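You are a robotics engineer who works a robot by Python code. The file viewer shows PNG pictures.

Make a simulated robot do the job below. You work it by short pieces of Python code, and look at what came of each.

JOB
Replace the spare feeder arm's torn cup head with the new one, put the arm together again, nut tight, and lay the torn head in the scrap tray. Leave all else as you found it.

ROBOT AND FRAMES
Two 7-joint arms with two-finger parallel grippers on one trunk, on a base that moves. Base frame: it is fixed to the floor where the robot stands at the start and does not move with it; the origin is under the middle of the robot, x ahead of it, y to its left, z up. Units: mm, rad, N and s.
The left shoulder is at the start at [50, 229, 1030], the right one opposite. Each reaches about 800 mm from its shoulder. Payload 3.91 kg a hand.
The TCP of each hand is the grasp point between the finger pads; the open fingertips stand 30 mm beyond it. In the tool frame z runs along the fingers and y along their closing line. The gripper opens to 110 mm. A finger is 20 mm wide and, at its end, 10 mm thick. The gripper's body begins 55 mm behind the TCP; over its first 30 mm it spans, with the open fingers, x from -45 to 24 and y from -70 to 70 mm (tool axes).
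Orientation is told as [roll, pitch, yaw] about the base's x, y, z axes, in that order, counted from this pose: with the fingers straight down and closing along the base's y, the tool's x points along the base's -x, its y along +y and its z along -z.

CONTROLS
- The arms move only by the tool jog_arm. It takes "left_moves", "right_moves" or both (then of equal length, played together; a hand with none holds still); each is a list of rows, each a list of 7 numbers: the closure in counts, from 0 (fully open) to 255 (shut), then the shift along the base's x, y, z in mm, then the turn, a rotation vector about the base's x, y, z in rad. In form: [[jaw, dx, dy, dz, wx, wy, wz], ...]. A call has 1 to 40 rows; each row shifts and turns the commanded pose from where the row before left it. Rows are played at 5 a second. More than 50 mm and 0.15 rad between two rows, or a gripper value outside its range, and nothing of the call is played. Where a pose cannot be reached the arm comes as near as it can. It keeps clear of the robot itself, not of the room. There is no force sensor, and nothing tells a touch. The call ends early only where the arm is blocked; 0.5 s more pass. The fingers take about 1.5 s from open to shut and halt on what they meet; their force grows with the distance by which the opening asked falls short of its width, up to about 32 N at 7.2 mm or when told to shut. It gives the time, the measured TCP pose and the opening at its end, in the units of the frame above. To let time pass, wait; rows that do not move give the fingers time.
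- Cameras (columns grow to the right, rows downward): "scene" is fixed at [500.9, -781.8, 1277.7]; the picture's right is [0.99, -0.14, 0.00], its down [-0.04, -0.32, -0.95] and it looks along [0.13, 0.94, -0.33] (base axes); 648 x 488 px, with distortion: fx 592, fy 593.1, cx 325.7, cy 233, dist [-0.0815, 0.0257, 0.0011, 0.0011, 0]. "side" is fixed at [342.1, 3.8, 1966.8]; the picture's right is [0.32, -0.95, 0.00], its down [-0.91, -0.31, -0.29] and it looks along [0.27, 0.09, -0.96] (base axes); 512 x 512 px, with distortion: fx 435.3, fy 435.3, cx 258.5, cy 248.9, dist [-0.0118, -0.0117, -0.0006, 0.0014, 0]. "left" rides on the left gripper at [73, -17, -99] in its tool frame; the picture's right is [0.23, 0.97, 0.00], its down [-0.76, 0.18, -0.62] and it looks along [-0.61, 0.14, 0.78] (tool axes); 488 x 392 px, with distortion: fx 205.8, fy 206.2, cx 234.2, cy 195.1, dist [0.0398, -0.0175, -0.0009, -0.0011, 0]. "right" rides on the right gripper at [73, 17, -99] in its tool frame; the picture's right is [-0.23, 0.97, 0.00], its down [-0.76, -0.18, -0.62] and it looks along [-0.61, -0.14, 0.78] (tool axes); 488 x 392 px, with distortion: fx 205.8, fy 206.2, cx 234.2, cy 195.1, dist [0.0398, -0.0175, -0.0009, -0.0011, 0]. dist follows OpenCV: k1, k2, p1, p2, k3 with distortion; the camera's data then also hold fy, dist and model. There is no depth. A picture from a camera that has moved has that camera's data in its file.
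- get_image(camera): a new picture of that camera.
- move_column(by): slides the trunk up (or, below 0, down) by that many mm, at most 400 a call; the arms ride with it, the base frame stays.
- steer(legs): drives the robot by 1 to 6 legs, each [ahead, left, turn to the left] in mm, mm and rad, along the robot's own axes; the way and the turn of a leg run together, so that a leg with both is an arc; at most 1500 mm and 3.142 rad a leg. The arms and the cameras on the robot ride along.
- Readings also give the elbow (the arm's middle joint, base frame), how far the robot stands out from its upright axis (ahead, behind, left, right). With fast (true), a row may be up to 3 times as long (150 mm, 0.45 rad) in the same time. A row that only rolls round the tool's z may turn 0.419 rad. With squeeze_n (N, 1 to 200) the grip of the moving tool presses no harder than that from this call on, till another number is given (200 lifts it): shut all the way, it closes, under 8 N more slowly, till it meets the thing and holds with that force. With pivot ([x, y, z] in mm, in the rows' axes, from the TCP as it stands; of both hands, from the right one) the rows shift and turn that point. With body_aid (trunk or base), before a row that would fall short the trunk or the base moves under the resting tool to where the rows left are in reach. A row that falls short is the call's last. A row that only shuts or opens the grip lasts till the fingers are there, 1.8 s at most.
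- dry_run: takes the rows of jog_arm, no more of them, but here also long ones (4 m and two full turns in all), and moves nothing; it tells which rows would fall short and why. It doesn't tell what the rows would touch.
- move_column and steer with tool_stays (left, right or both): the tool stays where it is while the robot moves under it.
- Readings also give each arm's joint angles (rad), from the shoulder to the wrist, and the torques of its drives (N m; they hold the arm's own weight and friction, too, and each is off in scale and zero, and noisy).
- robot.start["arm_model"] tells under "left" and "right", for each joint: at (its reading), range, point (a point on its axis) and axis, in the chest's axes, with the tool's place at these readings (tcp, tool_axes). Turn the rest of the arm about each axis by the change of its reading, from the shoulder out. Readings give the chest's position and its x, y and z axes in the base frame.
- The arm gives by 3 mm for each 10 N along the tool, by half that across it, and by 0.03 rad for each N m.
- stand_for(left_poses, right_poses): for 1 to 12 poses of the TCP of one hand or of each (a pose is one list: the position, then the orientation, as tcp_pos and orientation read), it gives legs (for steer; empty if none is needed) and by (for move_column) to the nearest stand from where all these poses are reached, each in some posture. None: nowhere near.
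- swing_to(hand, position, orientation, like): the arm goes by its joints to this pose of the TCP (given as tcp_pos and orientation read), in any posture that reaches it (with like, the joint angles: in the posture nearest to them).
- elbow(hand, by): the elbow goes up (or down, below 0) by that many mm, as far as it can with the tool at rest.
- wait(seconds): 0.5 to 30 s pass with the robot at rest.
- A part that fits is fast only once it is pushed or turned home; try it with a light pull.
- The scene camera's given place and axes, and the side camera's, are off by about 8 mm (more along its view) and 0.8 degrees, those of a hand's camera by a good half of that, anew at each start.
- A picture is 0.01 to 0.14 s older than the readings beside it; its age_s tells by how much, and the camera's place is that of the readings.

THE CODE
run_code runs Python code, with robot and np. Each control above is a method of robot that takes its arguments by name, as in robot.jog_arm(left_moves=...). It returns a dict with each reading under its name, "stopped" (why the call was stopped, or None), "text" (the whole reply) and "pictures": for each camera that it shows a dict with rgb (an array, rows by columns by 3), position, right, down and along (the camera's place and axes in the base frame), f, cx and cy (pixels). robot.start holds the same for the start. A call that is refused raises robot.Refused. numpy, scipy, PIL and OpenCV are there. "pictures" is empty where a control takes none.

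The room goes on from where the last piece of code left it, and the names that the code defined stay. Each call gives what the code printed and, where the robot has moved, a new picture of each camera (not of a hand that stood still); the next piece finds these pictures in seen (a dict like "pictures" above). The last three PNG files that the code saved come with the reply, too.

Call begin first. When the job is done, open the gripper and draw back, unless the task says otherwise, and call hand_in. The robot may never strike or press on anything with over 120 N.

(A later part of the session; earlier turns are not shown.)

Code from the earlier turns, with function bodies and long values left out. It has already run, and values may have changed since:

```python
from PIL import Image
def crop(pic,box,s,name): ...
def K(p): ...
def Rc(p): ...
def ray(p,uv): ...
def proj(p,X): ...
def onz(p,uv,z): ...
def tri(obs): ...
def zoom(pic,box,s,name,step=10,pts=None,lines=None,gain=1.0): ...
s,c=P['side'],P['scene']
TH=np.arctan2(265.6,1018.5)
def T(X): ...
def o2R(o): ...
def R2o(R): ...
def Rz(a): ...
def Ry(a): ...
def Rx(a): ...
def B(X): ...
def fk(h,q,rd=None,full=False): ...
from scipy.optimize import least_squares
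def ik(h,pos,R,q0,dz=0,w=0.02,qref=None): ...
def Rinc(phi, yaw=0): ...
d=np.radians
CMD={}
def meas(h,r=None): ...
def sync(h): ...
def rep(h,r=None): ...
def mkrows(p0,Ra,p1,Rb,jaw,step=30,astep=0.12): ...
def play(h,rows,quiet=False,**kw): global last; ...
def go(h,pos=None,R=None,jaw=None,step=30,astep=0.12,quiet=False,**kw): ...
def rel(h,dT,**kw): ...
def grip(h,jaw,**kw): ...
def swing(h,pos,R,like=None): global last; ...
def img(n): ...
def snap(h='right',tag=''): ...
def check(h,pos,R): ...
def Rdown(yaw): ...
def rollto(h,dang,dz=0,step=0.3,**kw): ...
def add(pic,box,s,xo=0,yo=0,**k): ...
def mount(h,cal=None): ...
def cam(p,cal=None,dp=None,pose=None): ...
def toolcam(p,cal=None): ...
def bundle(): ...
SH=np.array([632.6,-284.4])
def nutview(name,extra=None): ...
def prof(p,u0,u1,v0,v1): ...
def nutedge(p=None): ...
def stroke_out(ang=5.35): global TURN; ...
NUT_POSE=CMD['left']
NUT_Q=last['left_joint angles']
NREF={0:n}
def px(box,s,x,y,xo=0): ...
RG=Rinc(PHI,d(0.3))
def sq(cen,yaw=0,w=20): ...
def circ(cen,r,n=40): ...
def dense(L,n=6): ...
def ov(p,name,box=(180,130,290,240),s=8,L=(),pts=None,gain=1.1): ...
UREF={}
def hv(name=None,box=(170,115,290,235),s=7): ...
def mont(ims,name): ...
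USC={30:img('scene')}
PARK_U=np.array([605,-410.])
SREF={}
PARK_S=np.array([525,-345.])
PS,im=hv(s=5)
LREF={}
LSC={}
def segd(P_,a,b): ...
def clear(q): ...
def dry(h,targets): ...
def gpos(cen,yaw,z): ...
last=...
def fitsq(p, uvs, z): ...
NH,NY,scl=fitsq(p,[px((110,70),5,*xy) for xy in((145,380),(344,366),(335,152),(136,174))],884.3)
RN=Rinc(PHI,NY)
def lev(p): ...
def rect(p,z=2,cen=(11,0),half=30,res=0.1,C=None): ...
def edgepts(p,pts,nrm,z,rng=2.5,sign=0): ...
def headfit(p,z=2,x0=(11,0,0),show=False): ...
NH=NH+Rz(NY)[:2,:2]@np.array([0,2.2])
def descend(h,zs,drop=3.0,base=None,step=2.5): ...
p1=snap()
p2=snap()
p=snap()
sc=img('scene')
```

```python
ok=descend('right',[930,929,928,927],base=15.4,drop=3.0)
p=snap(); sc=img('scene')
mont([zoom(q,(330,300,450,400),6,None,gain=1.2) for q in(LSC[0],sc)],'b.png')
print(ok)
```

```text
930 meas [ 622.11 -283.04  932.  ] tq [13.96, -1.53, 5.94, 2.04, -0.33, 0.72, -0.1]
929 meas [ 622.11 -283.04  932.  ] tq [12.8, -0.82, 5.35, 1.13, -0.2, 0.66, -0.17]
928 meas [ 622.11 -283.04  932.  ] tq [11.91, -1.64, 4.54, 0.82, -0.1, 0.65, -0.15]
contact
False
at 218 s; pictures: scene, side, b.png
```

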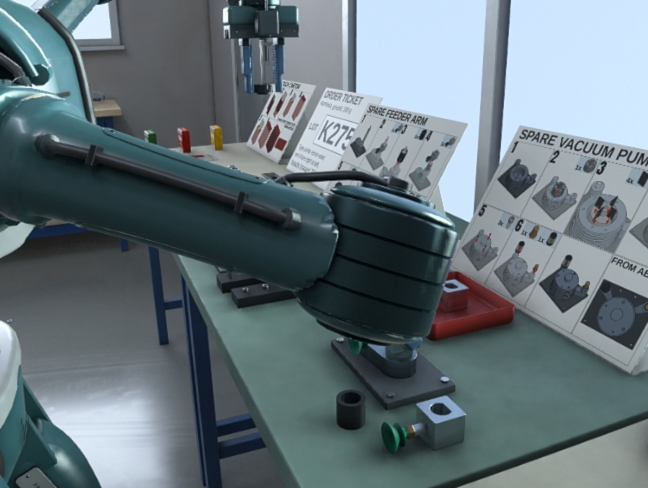

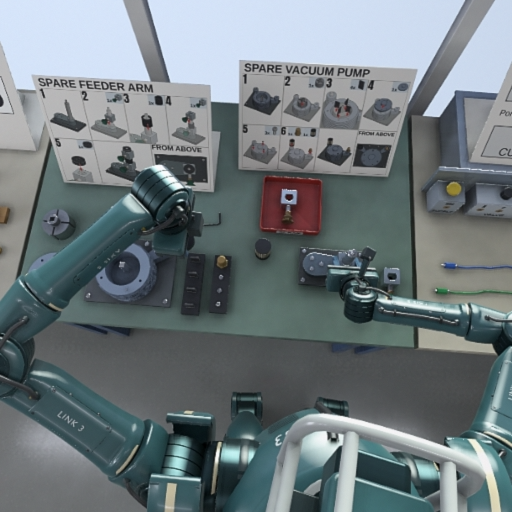

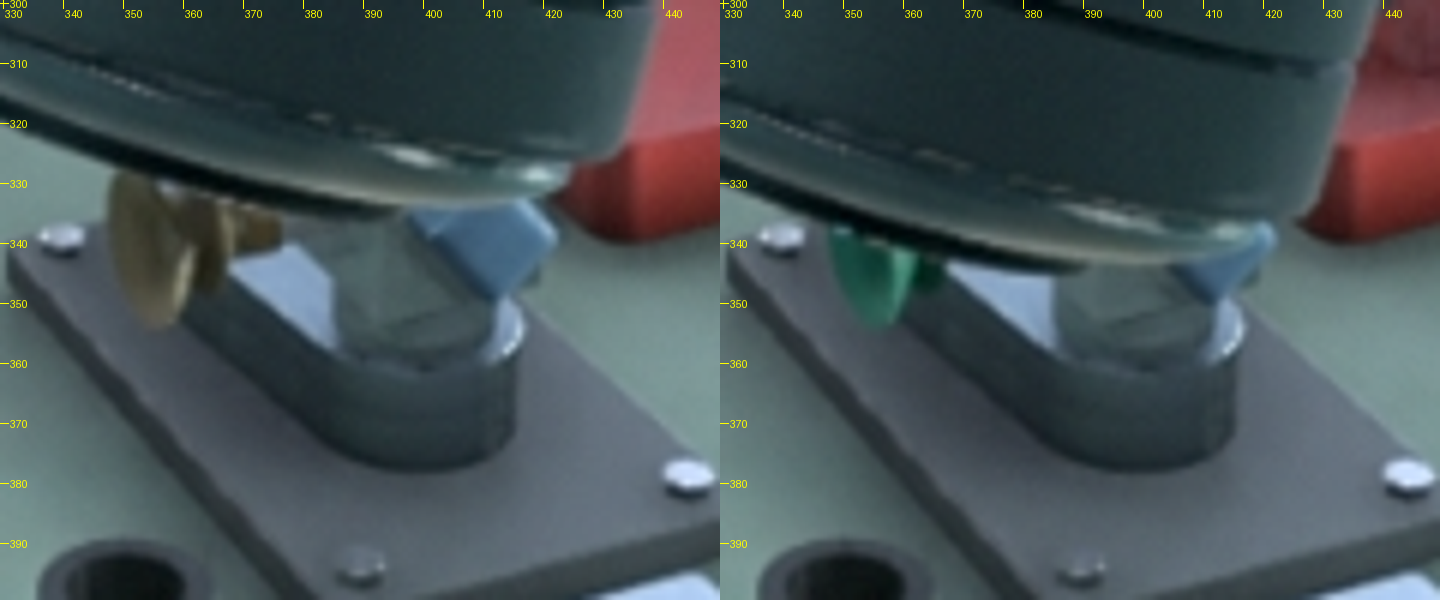

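```python
p0=CMD['right'][0].copy(); p0[2]=931; go('right',p0,step=4)
grip('right',100)
go('right',B([SH[0]-11,SH[1],1065]),step=20)
go('right',B([570,-335,1060]),jaw=115)
go('right',B([*PARK_S,960]))
p=snap(); ov(p,'a.png',L=[circ([PARK_S[0]+10.5,PARK_S[1],880.3],16.5)])
def ringfit(p,z=-2,x0=(10.5,0)):
    x=np.array([*x0,11.5,16.5])
    for it in range(2):
        an=np.radians(np.arange(-60,120,6)); n1=np.c_[np.cos(an),np.sin(an)]; e1=edgepts(p,x[:2]+x[2]*n1,n1,z,sign=1,rng=2)
        an=np.radians(np.r_[np.arange(-45,46,5),np.arange(150,211,5)]); n2=np.c_[np.cos(an),np.sin(an)]; e2=edgepts(p,x[:2]+x[3]*n2,n2,z,sign=1,rng=2)
        f=lambda x:np.r_[np.linalg.norm(e1[:,:2]-x[:2],axis=1)-x[2],np.linalg.norm(e2[:,:2]-x[:2],axis=1)-x[3]]
        x=least_squares(f,x,loss='soft_l1',f_scale=.15).x
    print('ring',x,'rms',np.sqrt((f(x)**2).mean()).round(2)); return x
for q in (SREF[40],SREF[64],SREF[73],SREF[95],PS): ringfit(q)
```

```text
t=218.8 right T=[ 622.11 -283.04  932.  ] err=[0.66 1.46 1.  ] rot(deg)=[-0.09  0.01  0.17] gap=40.2 q=[ 1.26  0.56 -1.73  1.95  0.48 -1.34 -1.54] stop=None
t=219.5 right T=[ 622.71 -283.92  932.4 ] err=[1.26 0.58 1.4 ] rot(deg)=[-0.09  0.01  0.17] gap=66.8 q=[ 1.26  0.55 -1.73  1.95  0.48 -1.34 -1.54] stop=None
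t=221.5 right T=[ 621.07 -283.08 1065.6 ] err=[-0.53  1.32  0.6 ] rot(deg)=[-0.04 -0.11  0.26] gap=66.8 q=[ 1.51  0.59 -1.57  2.09  0.81 -1.51 -1.63] stop=None
t=222.5 right T=[ 570.11 -333.45 1061.6 ] err=[0.11 1.55 1.6 ] rot(deg)=[ 0.04 -0.11  0.22] gap=60.8 q=[ 1.49  0.8  -1.58  2.33  0.78 -1.54 -1.59] stop=None
t=223.8 right T=[ 524.91 -343.88  960.1 ] err=[-0.09  1.12  0.1 ] rot(deg)=[-0.04 -0.11  0.26] gap=60.8 q=[ 1.25  0.83 -1.79  2.39  0.39 -1.49 -1.45] stop=None
ring [11.23  0.05 11.62 16.71] rms 0.46
ring [11.24  0.16 11.53 16.69] rms 0.33
ring [11.28  0.15 11.5  16.66] rms 0.51
ring [11.23  0.17 11.58 16.7 ] rms 0.64
ring [11.52  0.25 11.63 16.87] rms 0.57
at 224 s; pictures: scene, right, side, a.png
```

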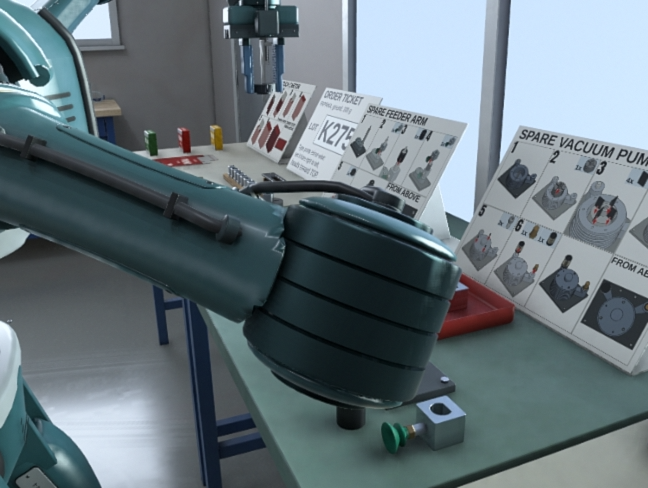

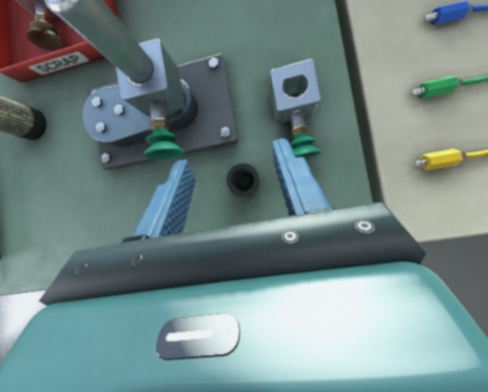

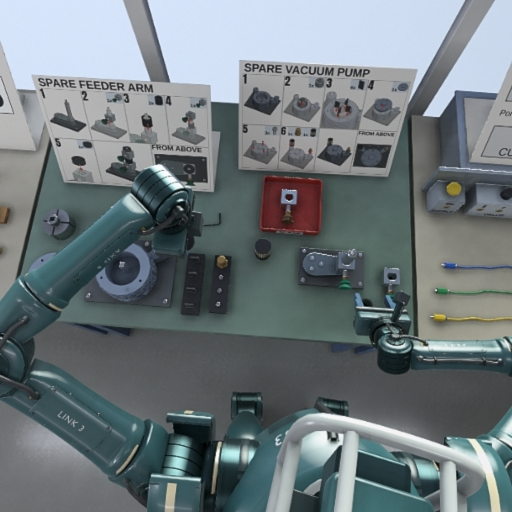

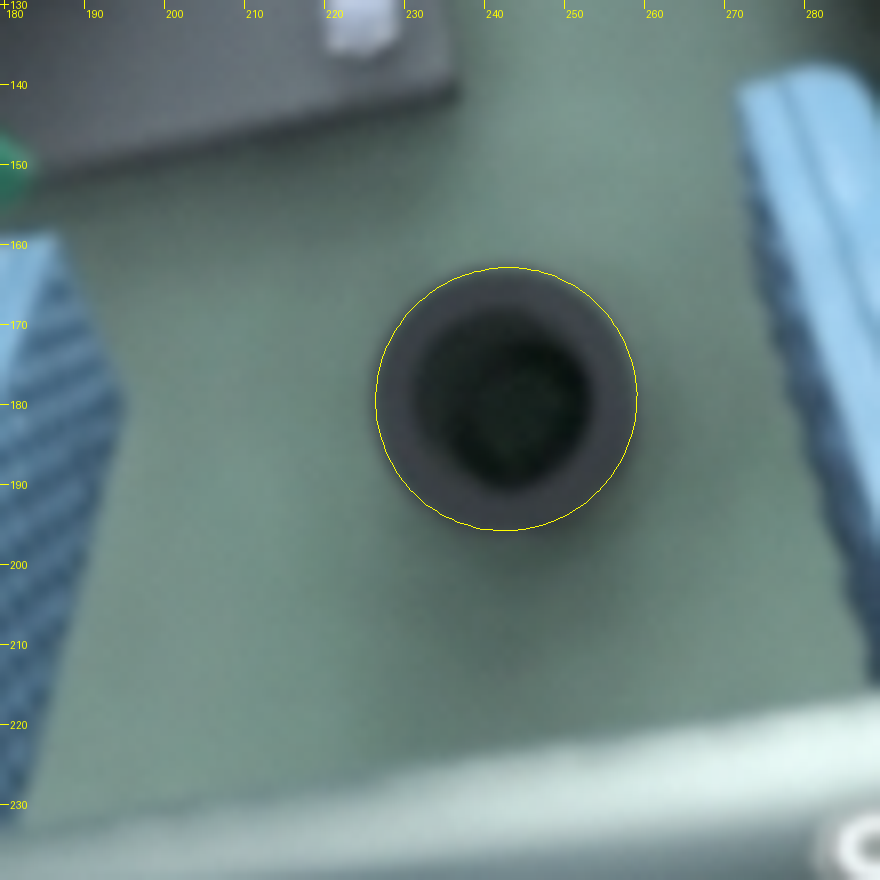

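```python
go('right',B([*PARK_S,900]),step=20)
go('right',B([*PARK_S,882]),step=6)
p=snap(); x=ringfit(p)
if abs(x[0]-11.3)<1.5 and abs(x[1]-.2)<2:
    grip('right',255); ringfit(snap())
    rel('right',[0,0,20],step=7); p2=snap(); ringfit(p2)
    mont([Image.fromarray(rect(q,z=-2)) for q in (SREF[95],p,p2)],'a.png')
```

```text
t=224.7 right T=[ 526.05 -343.87  900.9 ] err=[1.05 1.13 0.9 ] rot(deg)=[-0.04 -0.11  0.15] gap=60.8 q=[ 1.13  0.79 -1.86  2.27  0.22 -1.41 -1.41] stop=None
t=225.6 right T=[ 525.28 -343.26  882.1 ] err=[0.28 1.74 0.1 ] rot(deg)=[-0.04  0.01  0.15] gap=60.8 q=[ 1.1   0.78 -1.88  2.22  0.18 -1.38 -1.39] stop=None
ring [11.12 -0.7  11.4  16.5 ] rms 0.21
t=226.4 right T=[ 525.31 -343.16  882.2 ] err=[0.31 1.84 0.2 ] rot(deg)=[-0.04  0.01  0.15] gap=32.8 q=[ 1.1   0.78 -1.88  2.22  0.18 -1.38 -1.39] stop=None
ring [11.62  0.23 11.47 16.66] rms 0.15
t=227.5 right T=[ 524.28 -343.93  903.1 ] err=[-0.72  1.07  1.1 ] rot(deg)=[-0.13  0.01  0.08] gap=32.9 q=[ 1.13  0.79 -1.85  2.27  0.23 -1.41 -1.41] stop=None
ring [11.51  0.14 11.6  16.75] rms 0.49
at 227 s; pictures: scene, right, side, a.png
```

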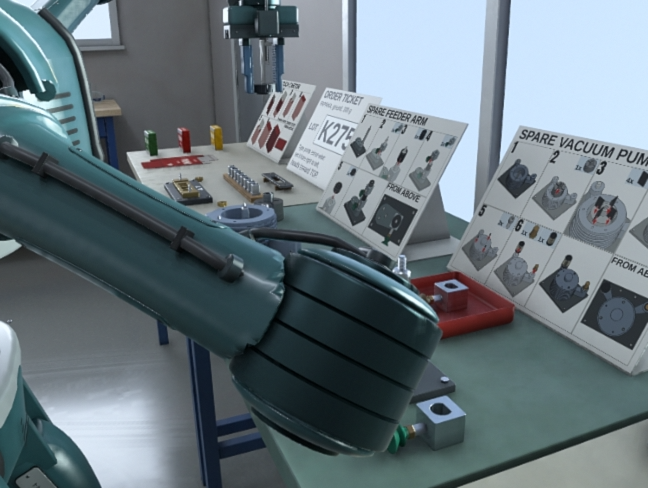

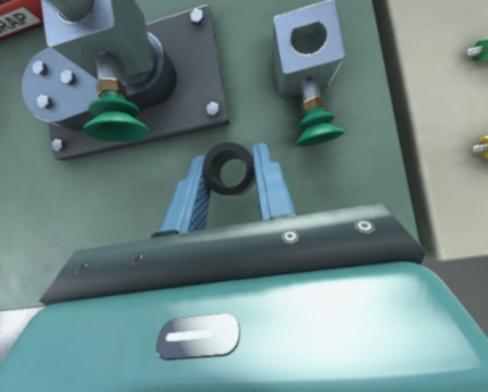

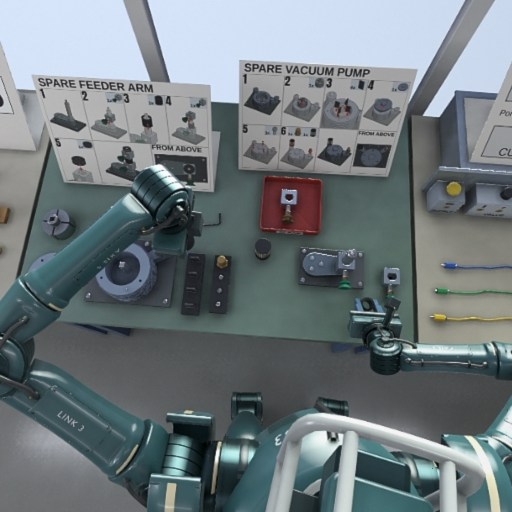

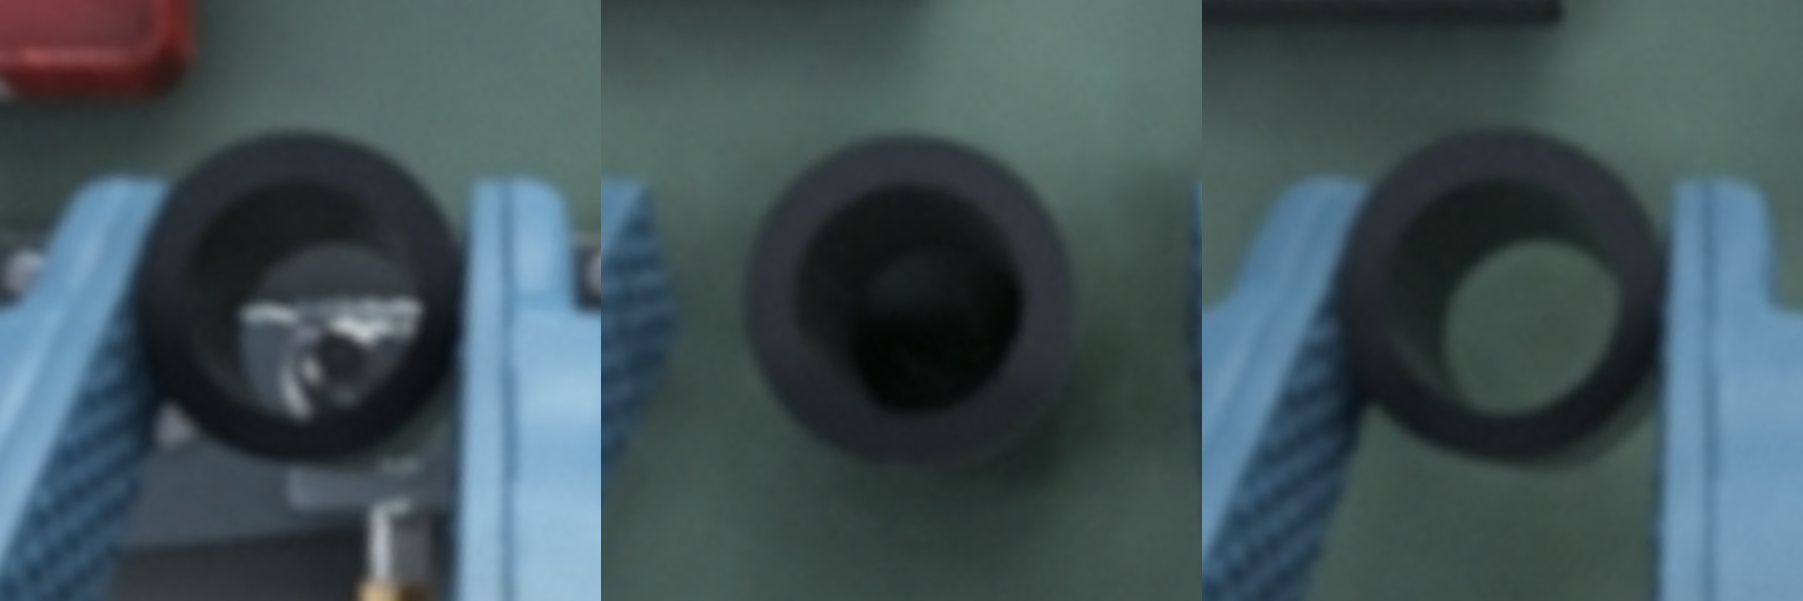

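```python
go('right',B([*PARK_S,970]))
go('right',B([570,-335,1075]))
go('right',B([SH[0]-11.5,SH[1]-.1,1078]))
go('right',B([SH[0]-11.5,SH[1]-.1,1064]),step=6); p0=snap(); ringfit(p0)
ok=descend('right',[1052,1042]); p1=snap(); sc=img('scene')
mont([Image.fromarray(rect(q,z=-2)) for q in (SREF[73],p1)],'a.png')
if ok: ok=descend('right',[1040,1038,1036.5,1035,1033.5,1032,1030])
print(ok)
```

```text
t=228.4 right T=[ 526.01 -343.65  969.9 ] err=[ 1.01  1.35 -0.1 ] rot(deg)=[-0.13  0.01  0.08] gap=32.9 q=[ 1.26  0.83 -1.75  2.4   0.43 -1.51 -1.47] stop=None
t=229.8 right T=[ 571.52 -332.78 1075.9 ] err=[1.52 2.22 0.9 ] rot(deg)=[-0.09 -0.05  0.06] gap=32.9 q=[ 1.51  0.79 -1.54  2.33  0.83 -1.56 -1.62] stop=None
t=231.0 right T=[ 622.17 -281.61 1079.3 ] err=[1.07 2.89 1.3 ] rot(deg)=[-0.09 -0.05  0.06] gap=32.9 q=[ 1.52  0.58 -1.53  2.08  0.84 -1.54 -1.66] stop=None
t=232.0 right T=[ 622.76 -283.31 1064.4 ] err=[1.66 1.19 0.4 ] rot(deg)=[-0.09 -0.05  0.06] gap=32.9 q=[ 1.49  0.59 -1.55  2.08  0.81 -1.52 -1.64] stop=None
ring [11.55  0.1  11.53 16.68] rms 0.6
1052 meas [ 621.92 -282.99 1052.9 ] tq [15.49, -0.12, 6.59, -0.09, -0.57, 0.14, -0.12]
1042 meas [ 621.91 -283.81 1042.8 ] tq [15.41, -0.95, 6.58, 0.05, -0.54, 0.06, -0.09]
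1040 meas [ 622.51 -283.87 1040.4 ] tq [15.14, -0.97, 6.29, -0.07, -0.56, 0.14, -0.08]
1038 meas [ 621.74 -284.08 1038.1 ] tq [15.37, -0.78, 6.66, 0.0, -0.57, 0.11, -0.08]
1036.5 meas [ 623.09 -284.43 1037.3 ] tq [15.05, -0.91, 6.25, -0.04, -0.58, 0.14, -0.1]
1035 meas [ 621.95 -284.45 1035.2 ] tq [15.41, -0.89, 6.49, 0.09, -0.56, 0.12, -0.09]
1033.5 meas [ 622.06 -283.65 1034.6 ] tq [15.13, -0.98, 6.27, 0.01, -0.59, 0.15, -0.08]
1032 meas [ 622.23 -283.38 1032.8 ] tq [14.21, -0.64, 6.03, 0.3, -0.5, 0.18, -0.06]
1030 meas [ 621.28 -283.86 1030.9 ] tq [15.57, -0.26, 6.83, -0.05, -0.51, 0.36, -0.1]
True
at 238 s; pictures: scene, right, side, a.png
```

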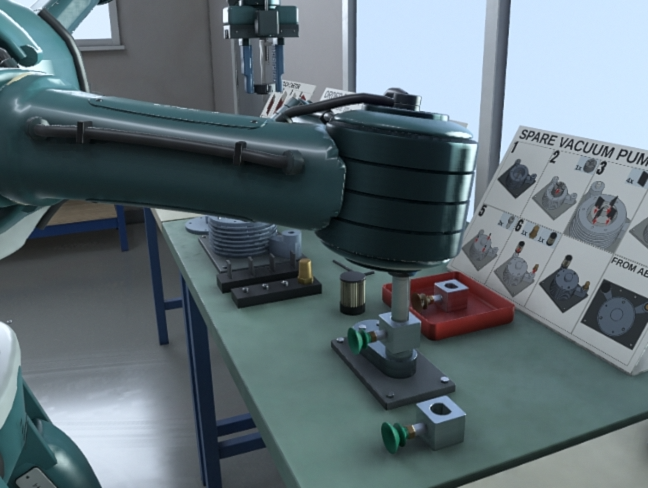

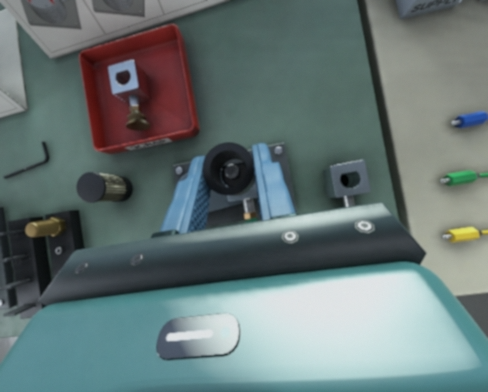

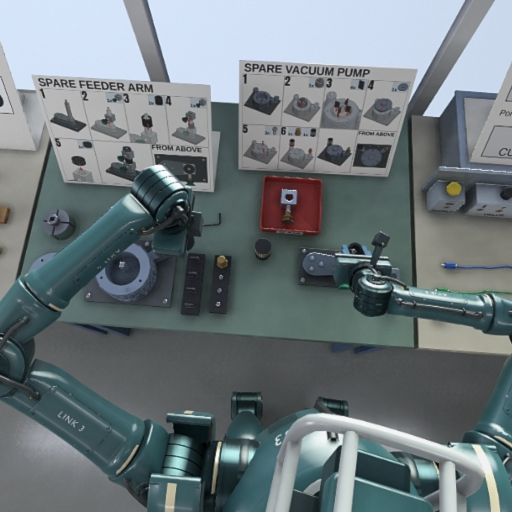

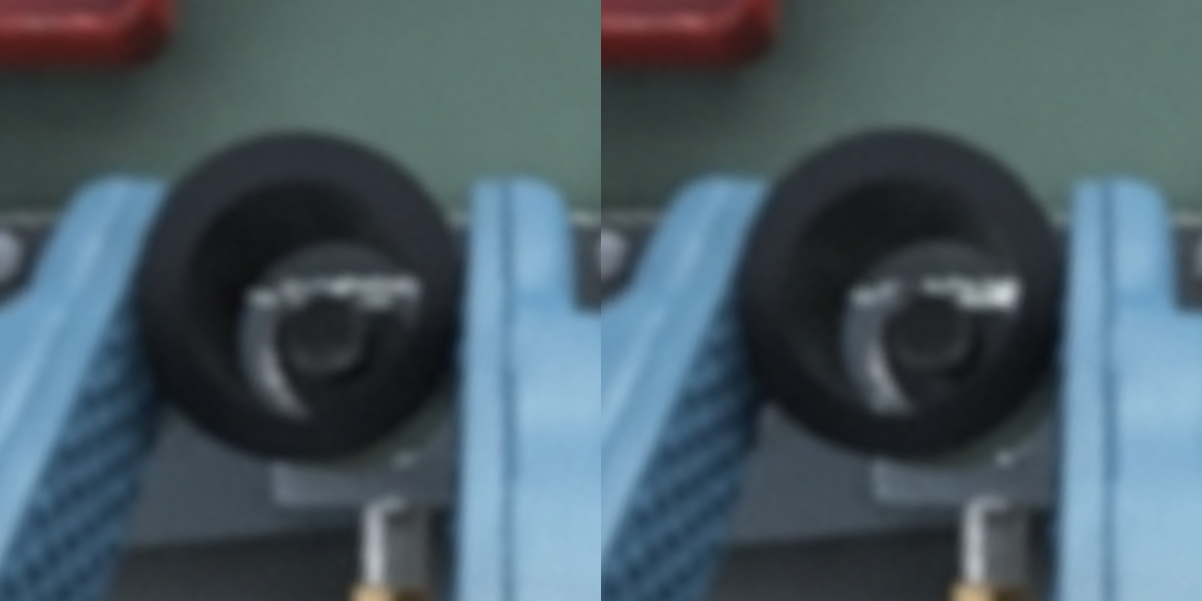

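```python
ok=descend('right',[1024,1016,1006,996,986,978,973,970,968.5,967,966,965],step=4,drop=2.8)
p=snap(); mont([zoom(q,(170,115,290,235),5,None,gain=1.15) for q in (SREF[0],p)],'a.png')
```

```text
1024 meas [ 621.34 -284.39 1024.4 ] tq [15.41, -0.82, 6.53, 0.15, -0.53, 0.03, -0.11]
1016 meas [ 622.66 -283.7  1015.6 ] tq [15.4, -0.9, 6.39, 0.44, -0.54, 0.07, -0.08]
1006 meas [ 621.21 -285.29 1006.2 ] tq [15.74, -0.77, 6.78, 0.43, -0.48, 0.07, -0.13]
996 meas [ 620.99 -283.37  996.8 ] tq [15.66, -0.91, 6.49, 0.78, -0.55, -0.03, -0.08]
986 meas [ 621.17 -284.66  985.9 ] tq [15.56, -0.77, 6.64, 0.91, -0.61, 0.08, -0.07]
978 meas [ 621.2  -284.56  978.7 ] tq [15.61, -1.43, 6.78, 1.06, -0.64, 0.54, -0.09]
973 meas [ 620.34 -283.1   974.4 ] tq [15.39, -1.8, 6.67, 0.73, -0.6, 0.59, -0.1]
970 meas [ 621.81 -284.2   972.8 ] tq [14.82, -1.8, 6.4, 0.56, -0.67, 0.76, -0.09]
968.5 meas [ 621.4  -283.79  968.9 ] tq [15.3, -1.0, 6.52, 0.98, -0.59, 0.21, -0.1]
967 meas [ 620.79 -283.73  968.  ] tq [14.37, -0.98, 5.99, 1.55, -0.32, 0.23, -0.09]
966 meas [ 620.79 -283.73  968.  ] tq [13.6, -0.51, 5.66, 0.75, -0.24, 0.39, -0.16]
965 meas [ 620.79 -283.73  968.  ] tq [12.35, -0.75, 4.95, 0.84, -0.14, 0.42, -0.11]
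contact
at 246 s; pictures: scene, right, side, a.png
```

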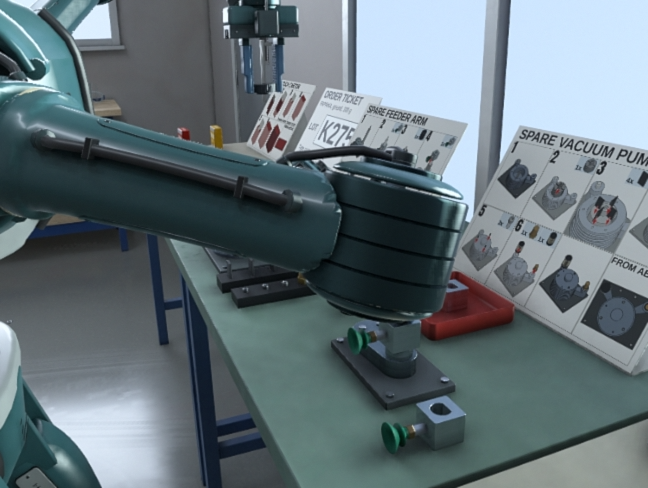

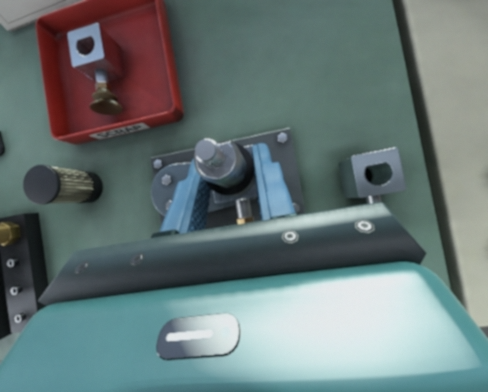

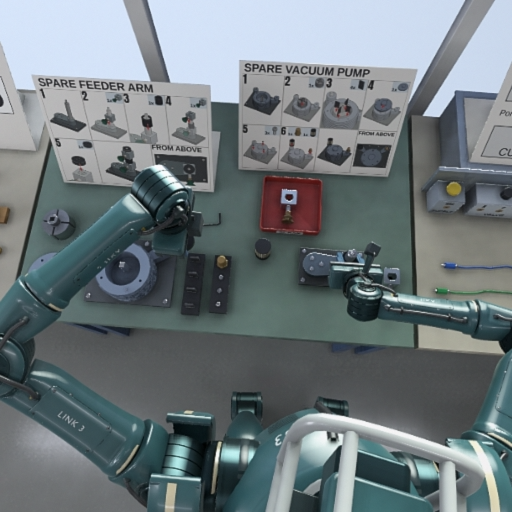

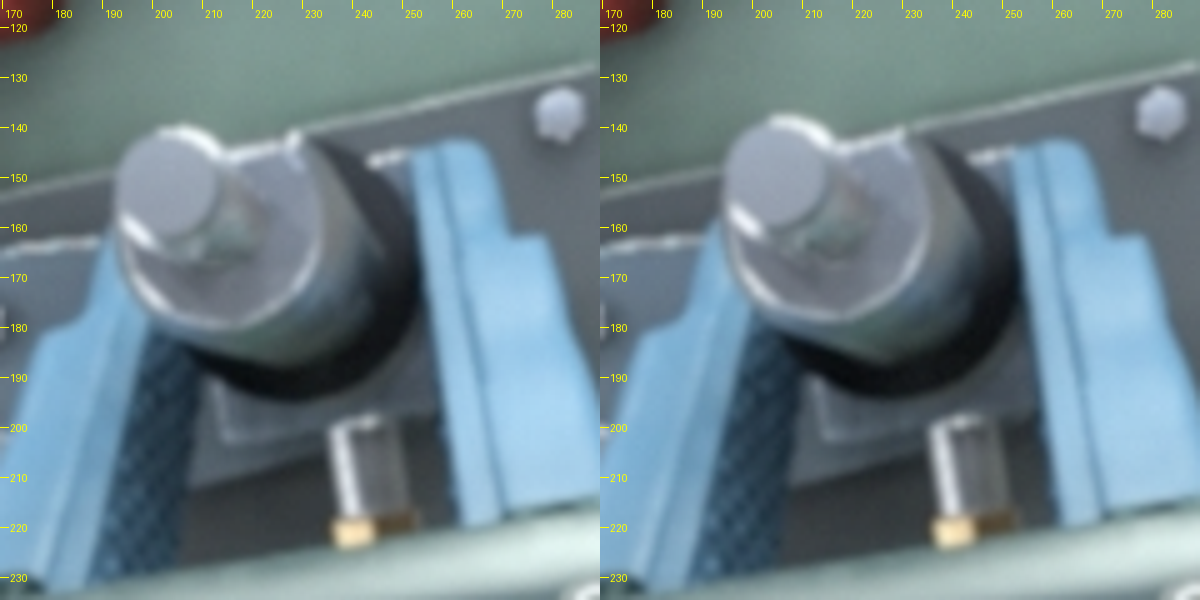

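```python
p0=CMD['right'][0].copy(); p0[2]=968; go('right',p0,step=4)
grip('right',100)
go('right',B([SH[0]-11,SH[1],1068]),step=20)
go('right',B([*PARK_U,1068]))
go('right',B([*PARK_U,945]))
last=robot.wait(seconds=1)
p=snap(); ov(p,'a.png',L=[sq([PARK_U[0]+10.6,PARK_U[1]+.4,884.3],d(.5))])
```

```text
t=246.2 right T=[ 620.82 -283.63  968.  ] err=[-0.28  0.87  0.  ] rot(deg)=[-0.04 -0.05  0.15] gap=32.9 q=[ 1.32  0.57 -1.69  2.01  0.56 -1.4  -1.57] stop=None
t=247.2 right T=[ 620.82 -283.63  968.  ] err=[-0.28  0.87  0.  ] rot(deg)=[-0.04 -0.05  0.15] gap=66.8 q=[ 1.32  0.57 -1.69  2.01  0.56 -1.4  -1.57] stop=None
t=248.9 right T=[ 620.71 -284.43 1070.7 ] err=[-0.89 -0.03  2.7 ] rot(deg)=[-0.04 -0.05  0.15] gap=66.8 q=[ 1.51  0.59 -1.55  2.09  0.83 -1.52 -1.64] stop=None
t=250.3 right T=[ 602.95 -409.6  1068.9 ] err=[-2.05  0.4   0.9 ] rot(deg)=[ 0.04 -0.05  0.22] gap=66.8 q=[ 1.49  1.05 -1.54  2.27  0.85 -1.34 -1.85] stop=None
t=251.6 right T=[ 604.97 -409.4   945.2 ] err=[-0.03  0.6   0.2 ] rot(deg)=[-0.04 -0.05  0.15] gap=66.8 q=[ 1.22  0.99 -1.68  2.14  0.47 -1.16 -1.71] stop=None
at 253 s; pictures: scene, right, side, a.png
```

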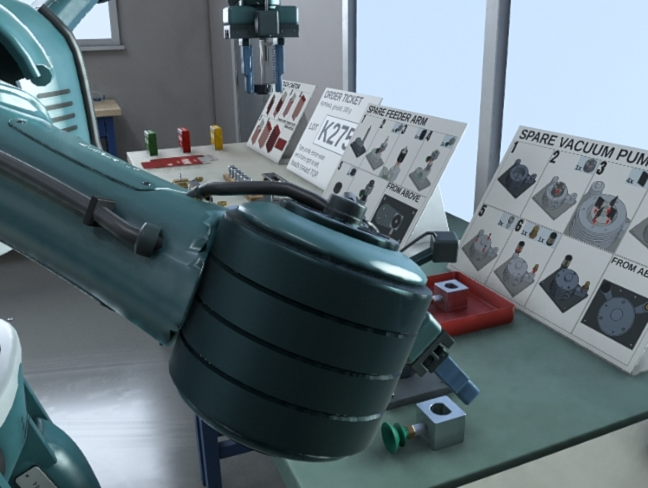

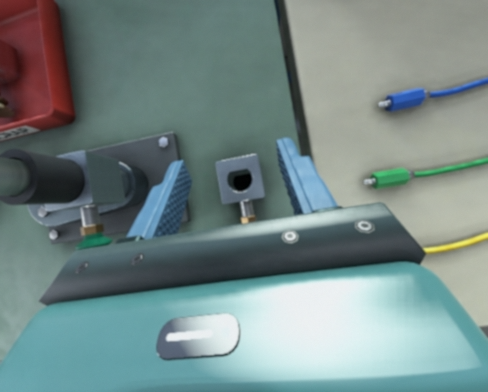

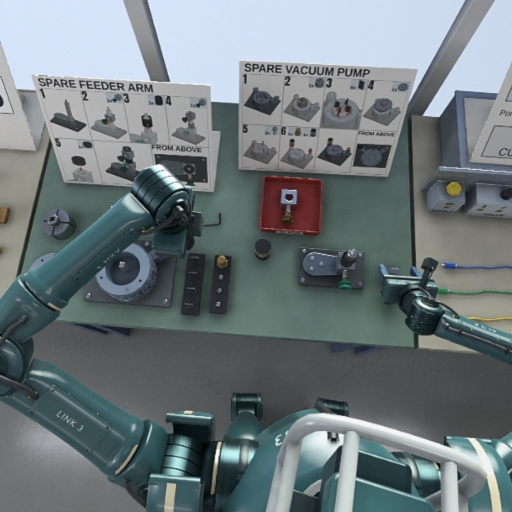

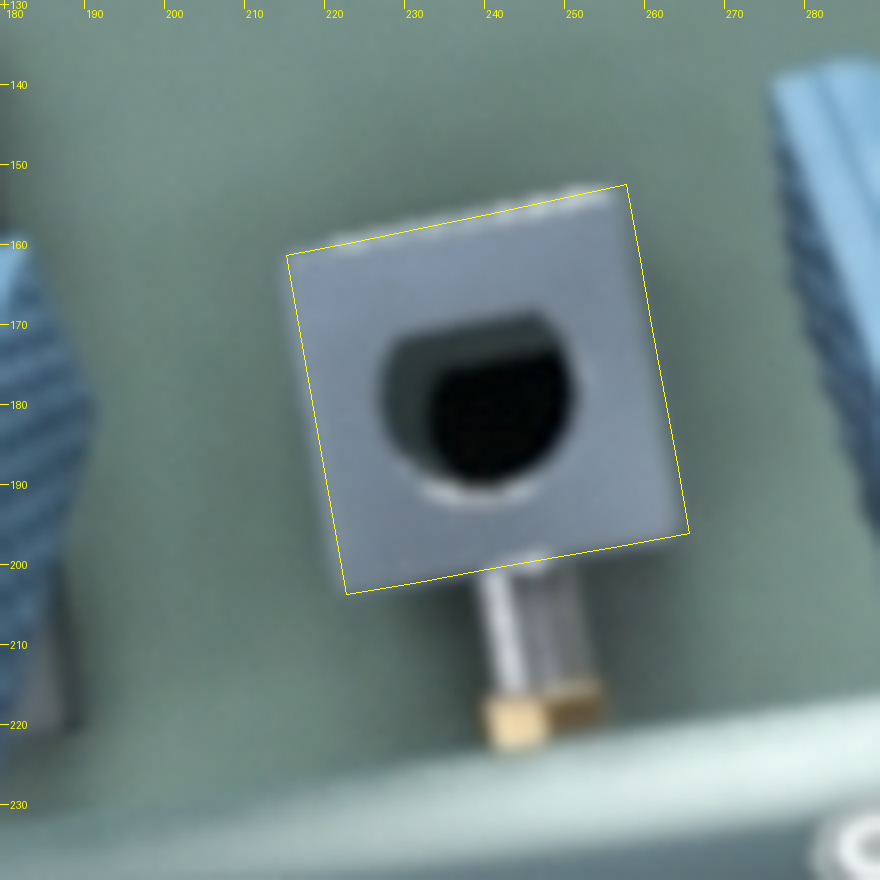

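```python
go('right',B([*PARK_U,900]),step=15)
go('right',B([*PARK_U,882.5]),step=6)
x=headfit(snap())
assert abs(x[0]-10.5)<1.5 and abs(x[1]-.2)<2
grip('right',255); headfit(snap())
rel('right',[0,0,20],step=7); x=headfit(snap())
go('right',B([*PARK_U,1078]))
tgt=np.array([SH[0]-11-(x[0]-10.42),SH[1]-(x[1]-0.24)-0.3])
go('right',B([*tgt,1078]))
go('right',B([*tgt,1061]),step=6); p0=snap()
ok=descend('right',[1050,1043]); p1=snap()
mont([Image.fromarray(rect(q)) for q in (UREF[42],p1,LREF[110])],'a.png')
```

```text
t=253.7 right T=[ 604.49 -409.28  899.8 ] err=[-0.51  0.72 -0.2 ] rot(deg)=[-0.04 -0.05  0.15] gap=66.8 q=[ 1.12  0.95 -1.71  2.06  0.34 -1.09 -1.65] stop=None
t=254.8 right T=[ 604.48 -409.69  882.5 ] err=[-0.52  0.31  0.  ] rot(deg)=[-0.04 -0.05  0.15] gap=66.8 q=[ 1.09  0.93 -1.72  2.02  0.31 -1.07 -1.64] stop=None
head: cen [10.82 -0.39] yaw 0.12 r 11.29 flat at 18.59 back at 30.68 rms 0.1
t=255.5 right T=[ 604.58 -409.72  882.4 ] err=[-0.42  0.28 -0.1 ] rot(deg)=[-0.13 -0.05  0.08] gap=39.9 q=[ 1.09  0.93 -1.72  2.02  0.31 -1.07 -1.64] stop=None
head: cen [10.82  0.16] yaw 0.05 r 11.33 flat at 18.57 back at 30.66 rms 0.11
t=256.5 right T=[ 603.64 -408.95  904.6 ] err=[-1.36  1.05  2.1 ] rot(deg)=[-0.04 -0.05  0.04] gap=39.9 q=[ 1.13  0.95 -1.71  2.06  0.36 -1.1  -1.66] stop=None
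head: cen [10.8   0.11] yaw 0.07 r 11.42 flat at 18.61 back at 30.66 rms 0.12
t=258.0 right T=[ 605.26 -407.1  1078.7 ] err=[0.26 2.9  0.7 ] rot(deg)=[-0.13 -0.05  0.08] gap=39.9 q=[ 1.51  1.04 -1.52  2.26  0.88 -1.36 -1.86] stop=None
t=259.5 right T=[ 620.58 -283.36 1079.9 ] err=[-0.64  1.21  1.9 ] rot(deg)=[-0.13 -0.05 -0.04] gap=39.9 q=[ 1.55  0.59 -1.56  2.09  0.85 -1.53 -1.64] stop=None
t=260.5 right T=[ 620.13 -284.28 1062.6 ] err=[-1.09  0.29  1.6 ] rot(deg)=[-0.13 -0.05 -0.04] gap=39.9 q=[ 1.52  0.59 -1.59  2.08  0.81 -1.51 -1.62] stop=None
1050 meas [ 620.73 -285.16 1050.7 ] tq [16.05, 0.13, 6.91, 0.39, -0.63, 0.12, -0.1]
1043 meas [ 620.67 -283.8  1044.7 ] tq [15.77, -0.77, 6.84, -0.26, -0.64, 0.14, -0.13]
at 263 s; pictures: scene, right, side, a.png
```

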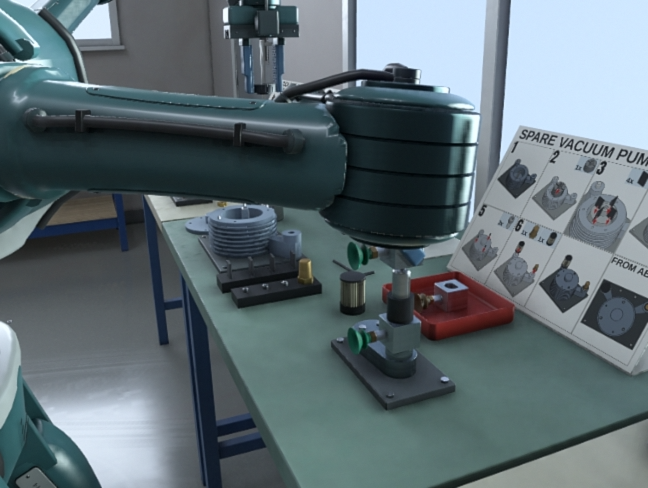

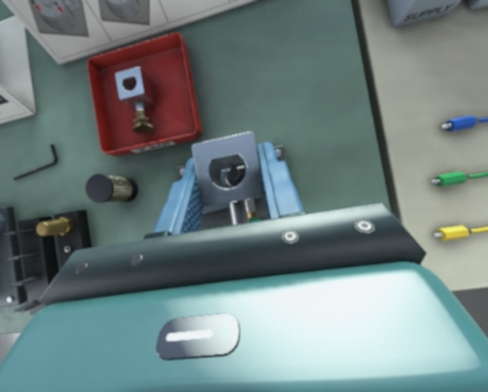

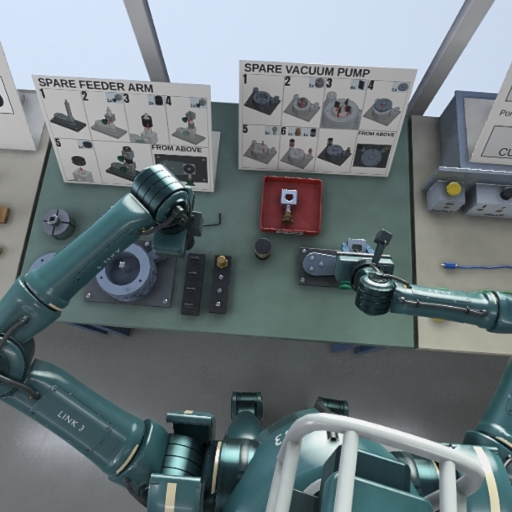

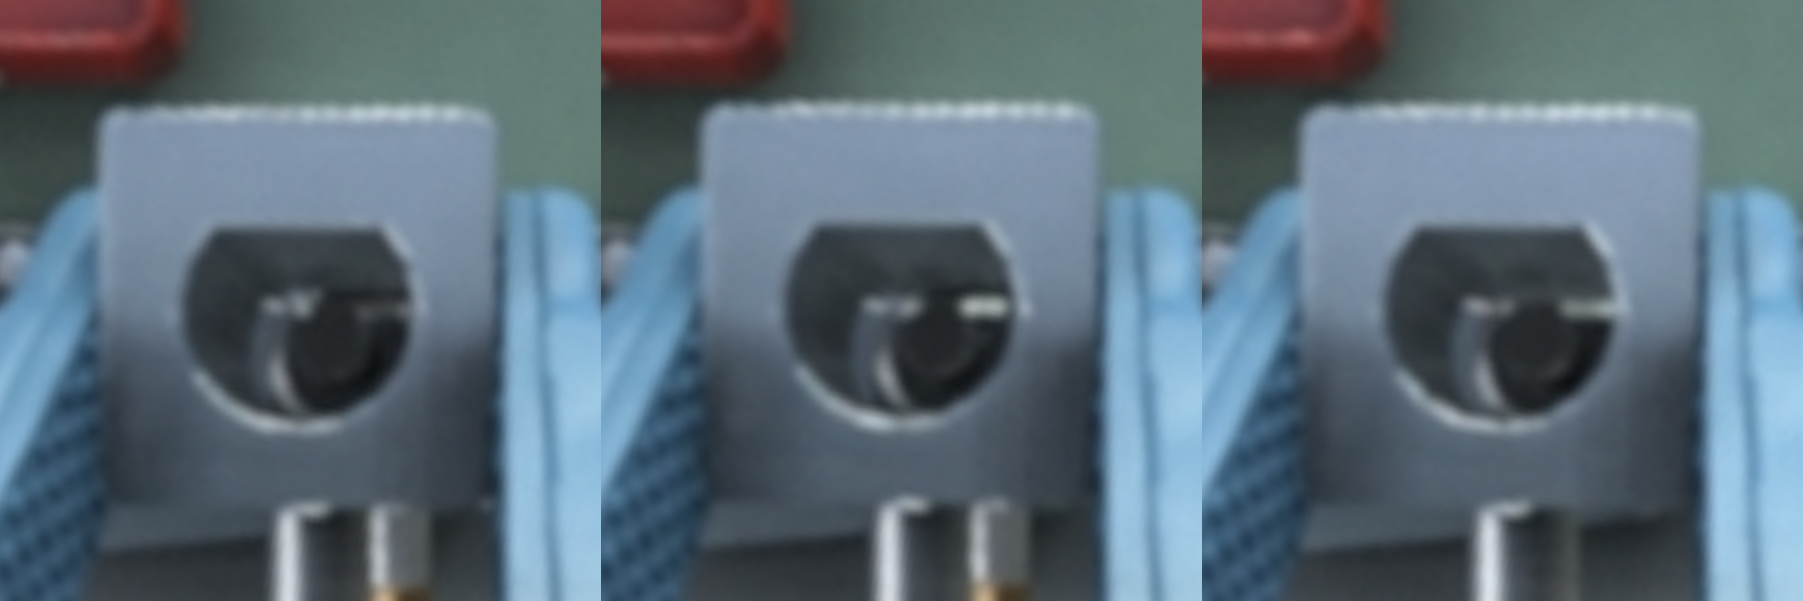

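```python
ok=descend('right',[1041,1039,1037.5,1036,1034.5,1033,1031,1028])
if ok: ok=descend('right',[1022,1014,1007,1003,1001,999.5,998,997,996],step=4,drop=2.8)
p=snap(); mont([zoom(q,(170,115,290,235),5,None,gain=1.15) for q in (UREF[0],p)],'a.png')
```

```text
1041 meas [ 622.57 -282.85 1042.5 ] tq [15.92, -0.04, 6.91, 0.58, -0.65, -0.08, -0.07]
1039 meas [ 621.82 -283.38 1040.3 ] tq [16.11, -0.32, 7.02, 0.1, -0.65, 0.1, -0.1]
1037.5 meas [ 621.94 -283.31 1040.2 ] tq [15.71, -0.49, 6.63, -0.23, -0.67, 0.12, -0.12]
1036 meas [ 621.21 -283.73 1036.7 ] tq [16.07, -0.95, 6.98, 0.12, -0.65, 0.08, -0.1]
1034.5 meas [ 622.78 -284.04 1036.2 ] tq [15.99, -0.08, 6.94, 0.03, -0.67, 0.07, -0.1]
1033 meas [ 620.38 -284.14 1036.  ] tq [15.89, -0.93, 6.97, 0.48, -0.67, -0.08, -0.09]
1031 meas [ 621.92 -282.99 1032.4 ] tq [14.86, -0.22, 6.22, 1.2, -0.29, 0.02, -0.1]
1028 meas [ 622.52 -283.04 1029.1 ] tq [14.68, -1.7, 6.43, 1.29, -0.32, 0.27, -0.09]
1022 meas [ 622.71 -283.92 1024.5 ] tq [14.4, -1.4, 6.37, 1.52, -0.15, 0.47, -0.1]
1014 meas [ 622.11 -283.04 1015.7 ] tq [14.82, -1.72, 6.39, 1.39, -0.07, 0.17, -0.13]
1007 meas [ 621.76 -284.4  1008.6 ] tq [14.43, -1.44, 6.14, 1.43, -0.24, 0.37, -0.12]
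1003 meas [ 621.61 -282.6  1003.4 ] tq [15.29, -1.47, 6.62, 1.86, -0.23, 0.34, -0.11]
1001 meas [ 621.29 -282.62 1002.7 ] tq [14.89, -1.9, 6.42, 1.9, -0.26, 0.25, -0.1]
999.5 meas [ 621.29 -282.62 1002.5 ] tq [14.29, -1.71, 6.21, 1.42, -0.24, 0.44, -0.09]
998 meas [ 622.41 -284.26 1001.4 ] tq [13.12, -1.9, 5.45, 1.73, 0.04, 0.35, -0.09]
997 meas [ 622.41 -284.26 1001.4 ] tq [11.74, -2.02, 4.8, 1.13, 0.14, 0.6, -0.1]
996 meas [ 622.41 -284.26 1001.4 ] tq [10.91, -2.1, 4.11, 1.29, 0.29, 0.67, -0.09]
contact
at 272 s; pictures: scene, right, side, a.png
```

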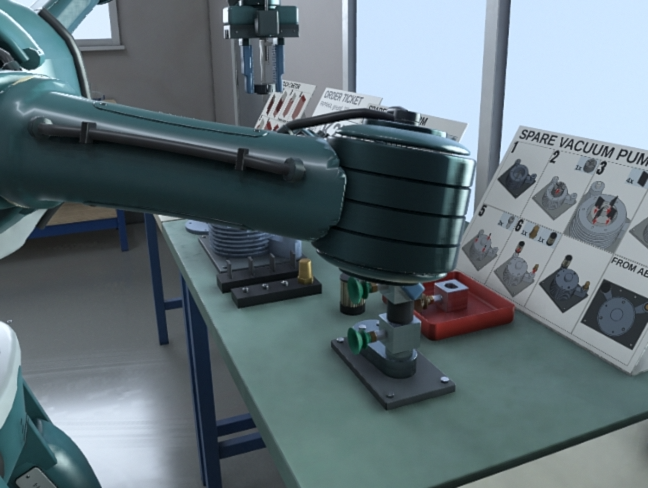

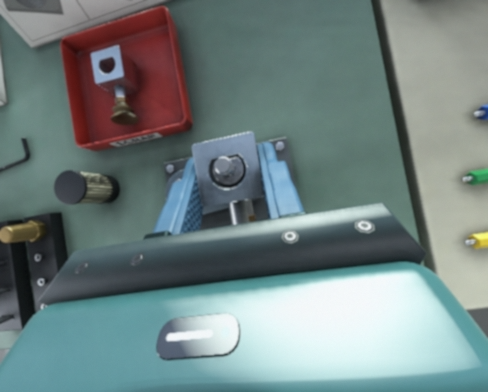

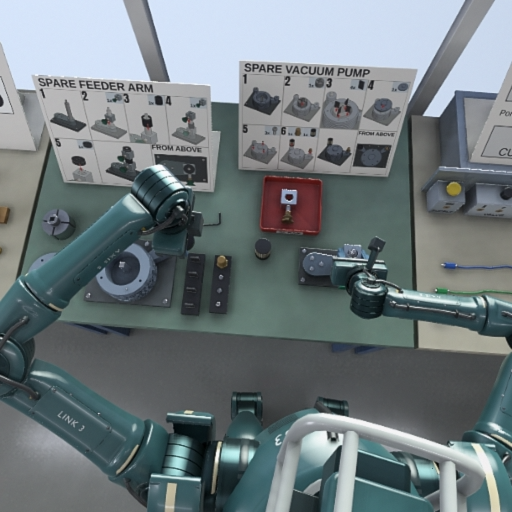

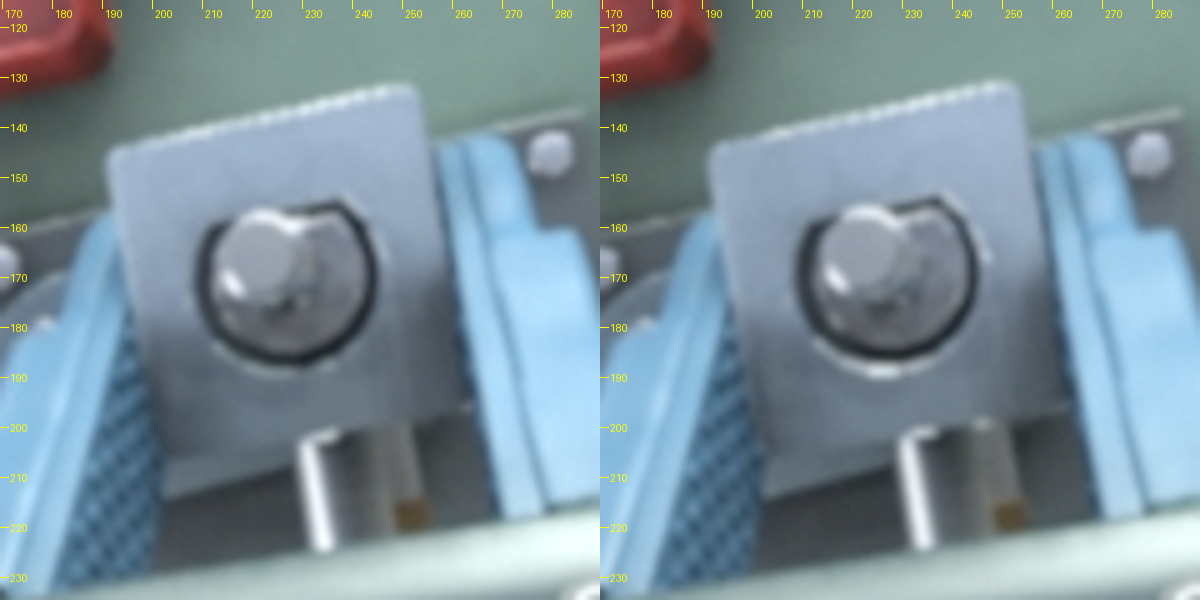

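```python
p0=CMD['right'][0].copy(); p0[2]=1000.5; go('right',p0,step=4)
grip('right',90)
go('right',B([SH[0]-11,SH[1],1090]),step=20)
go('right',B([660,-420,1200]))
go('right',B([670,-540,1300]))
sc=img('scene'); mont([zoom(q,(335,240,435,370),6,None,gain=1.2) for q in(c,sc)],'a.png')
go('left',B([600,-100,1200]))
go('left',NUT_POSE[0]+[0,0,90],NUT_POSE[1])
go('left',NUT_POSE[0]+[0,0,30],step=15)
n=nutview('b.png')
W=Image.new('RGB',(1200,1200))
for i,nn in enumerate((NREF[30],n)):
    W.paste(zoom(nn[0],(370,215,430,275),10,None,gain=1.2),(0,600*i)); W.paste(zoom(nn[1],(190,115,290,215),6,None,gain=1.2),(600,600*i))
W.save('b.png'); print(NUT_Q)
```

```text
t=272.8 right T=[ 622.41 -284.26 1001.4 ] err=[1.19 0.32 0.9 ] rot(deg)=[-0.13  0.01 -0.15] gap=39.9 q=[ 1.4   0.58 -1.67  2.05  0.65 -1.44 -1.57] stop=None
t=273.6 right T=[ 622.03 -283.33 1002.1 ] err=[0.81 1.24 1.6 ] rot(deg)=[-0.13  0.01 -0.04] gap=70.9 q=[ 1.41  0.58 -1.67  2.05  0.66 -1.44 -1.58] stop=None
t=275.0 right T=[ 621.5 -283.4 1090.6] err=[-0.1  1.   0.6] rot(deg)=[-0.22  0.01 -0.11] gap=70.9 q=[ 1.56  0.58 -1.53  2.08  0.88 -1.55 -1.66] stop=None
t=276.6 right T=[ 658.44 -419.94 1199.8 ] err=[-1.56  0.06 -0.2 ] rot(deg)=[-0.04  0.01 -0.08] gap=70.9 q=[ 1.71  0.94 -1.35  1.98  1.19 -1.48 -2.13] stop=None
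t=278.2 right T=[ 668.79 -540.76 1303.1 ] err=[-1.21 -0.76  3.1 ] rot(deg)=[-0.13  0.18  0.08] gap=70.9 q=[ 1.88  1.07 -1.25  1.68  1.39 -1.56 -2.57] stop=None
t=280.0 left T=[ 599.15  -99.61 1199.8 ] err=[-0.85  0.39 -0.2 ] rot(deg)=[-0.   -0.11 -0.37] gap=36.7 q=[ 2.28  0.41 -2.05  1.57 -0.92  1.45  2.5 ] stop=None
t=282.0 left T=[ 633.04 -281.55 1131.7 ] err=[ 0.44  2.85 -0.55] rot(deg)=[-0.01 -0.17 -0.37] gap=36.7 q=[ 2.03 -0.16 -2.01  1.03 -0.92  1.41  2.57] stop=None
t=283.1 left T=[ 632.62 -282.37 1071.4 ] err=[ 0.02  2.03 -0.85] rot(deg)=[ 0.11 -0.12 -0.49] gap=36.7 q=[ 1.94 -0.16 -2.07  1.08 -0.97  1.3   2.6 ] stop=None
[1.885, -0.169, -2.087, 1.08, -1.005, 1.255, 2.611]
at 283 s; pictures: scene, right, left, side, a.png, b.png
```

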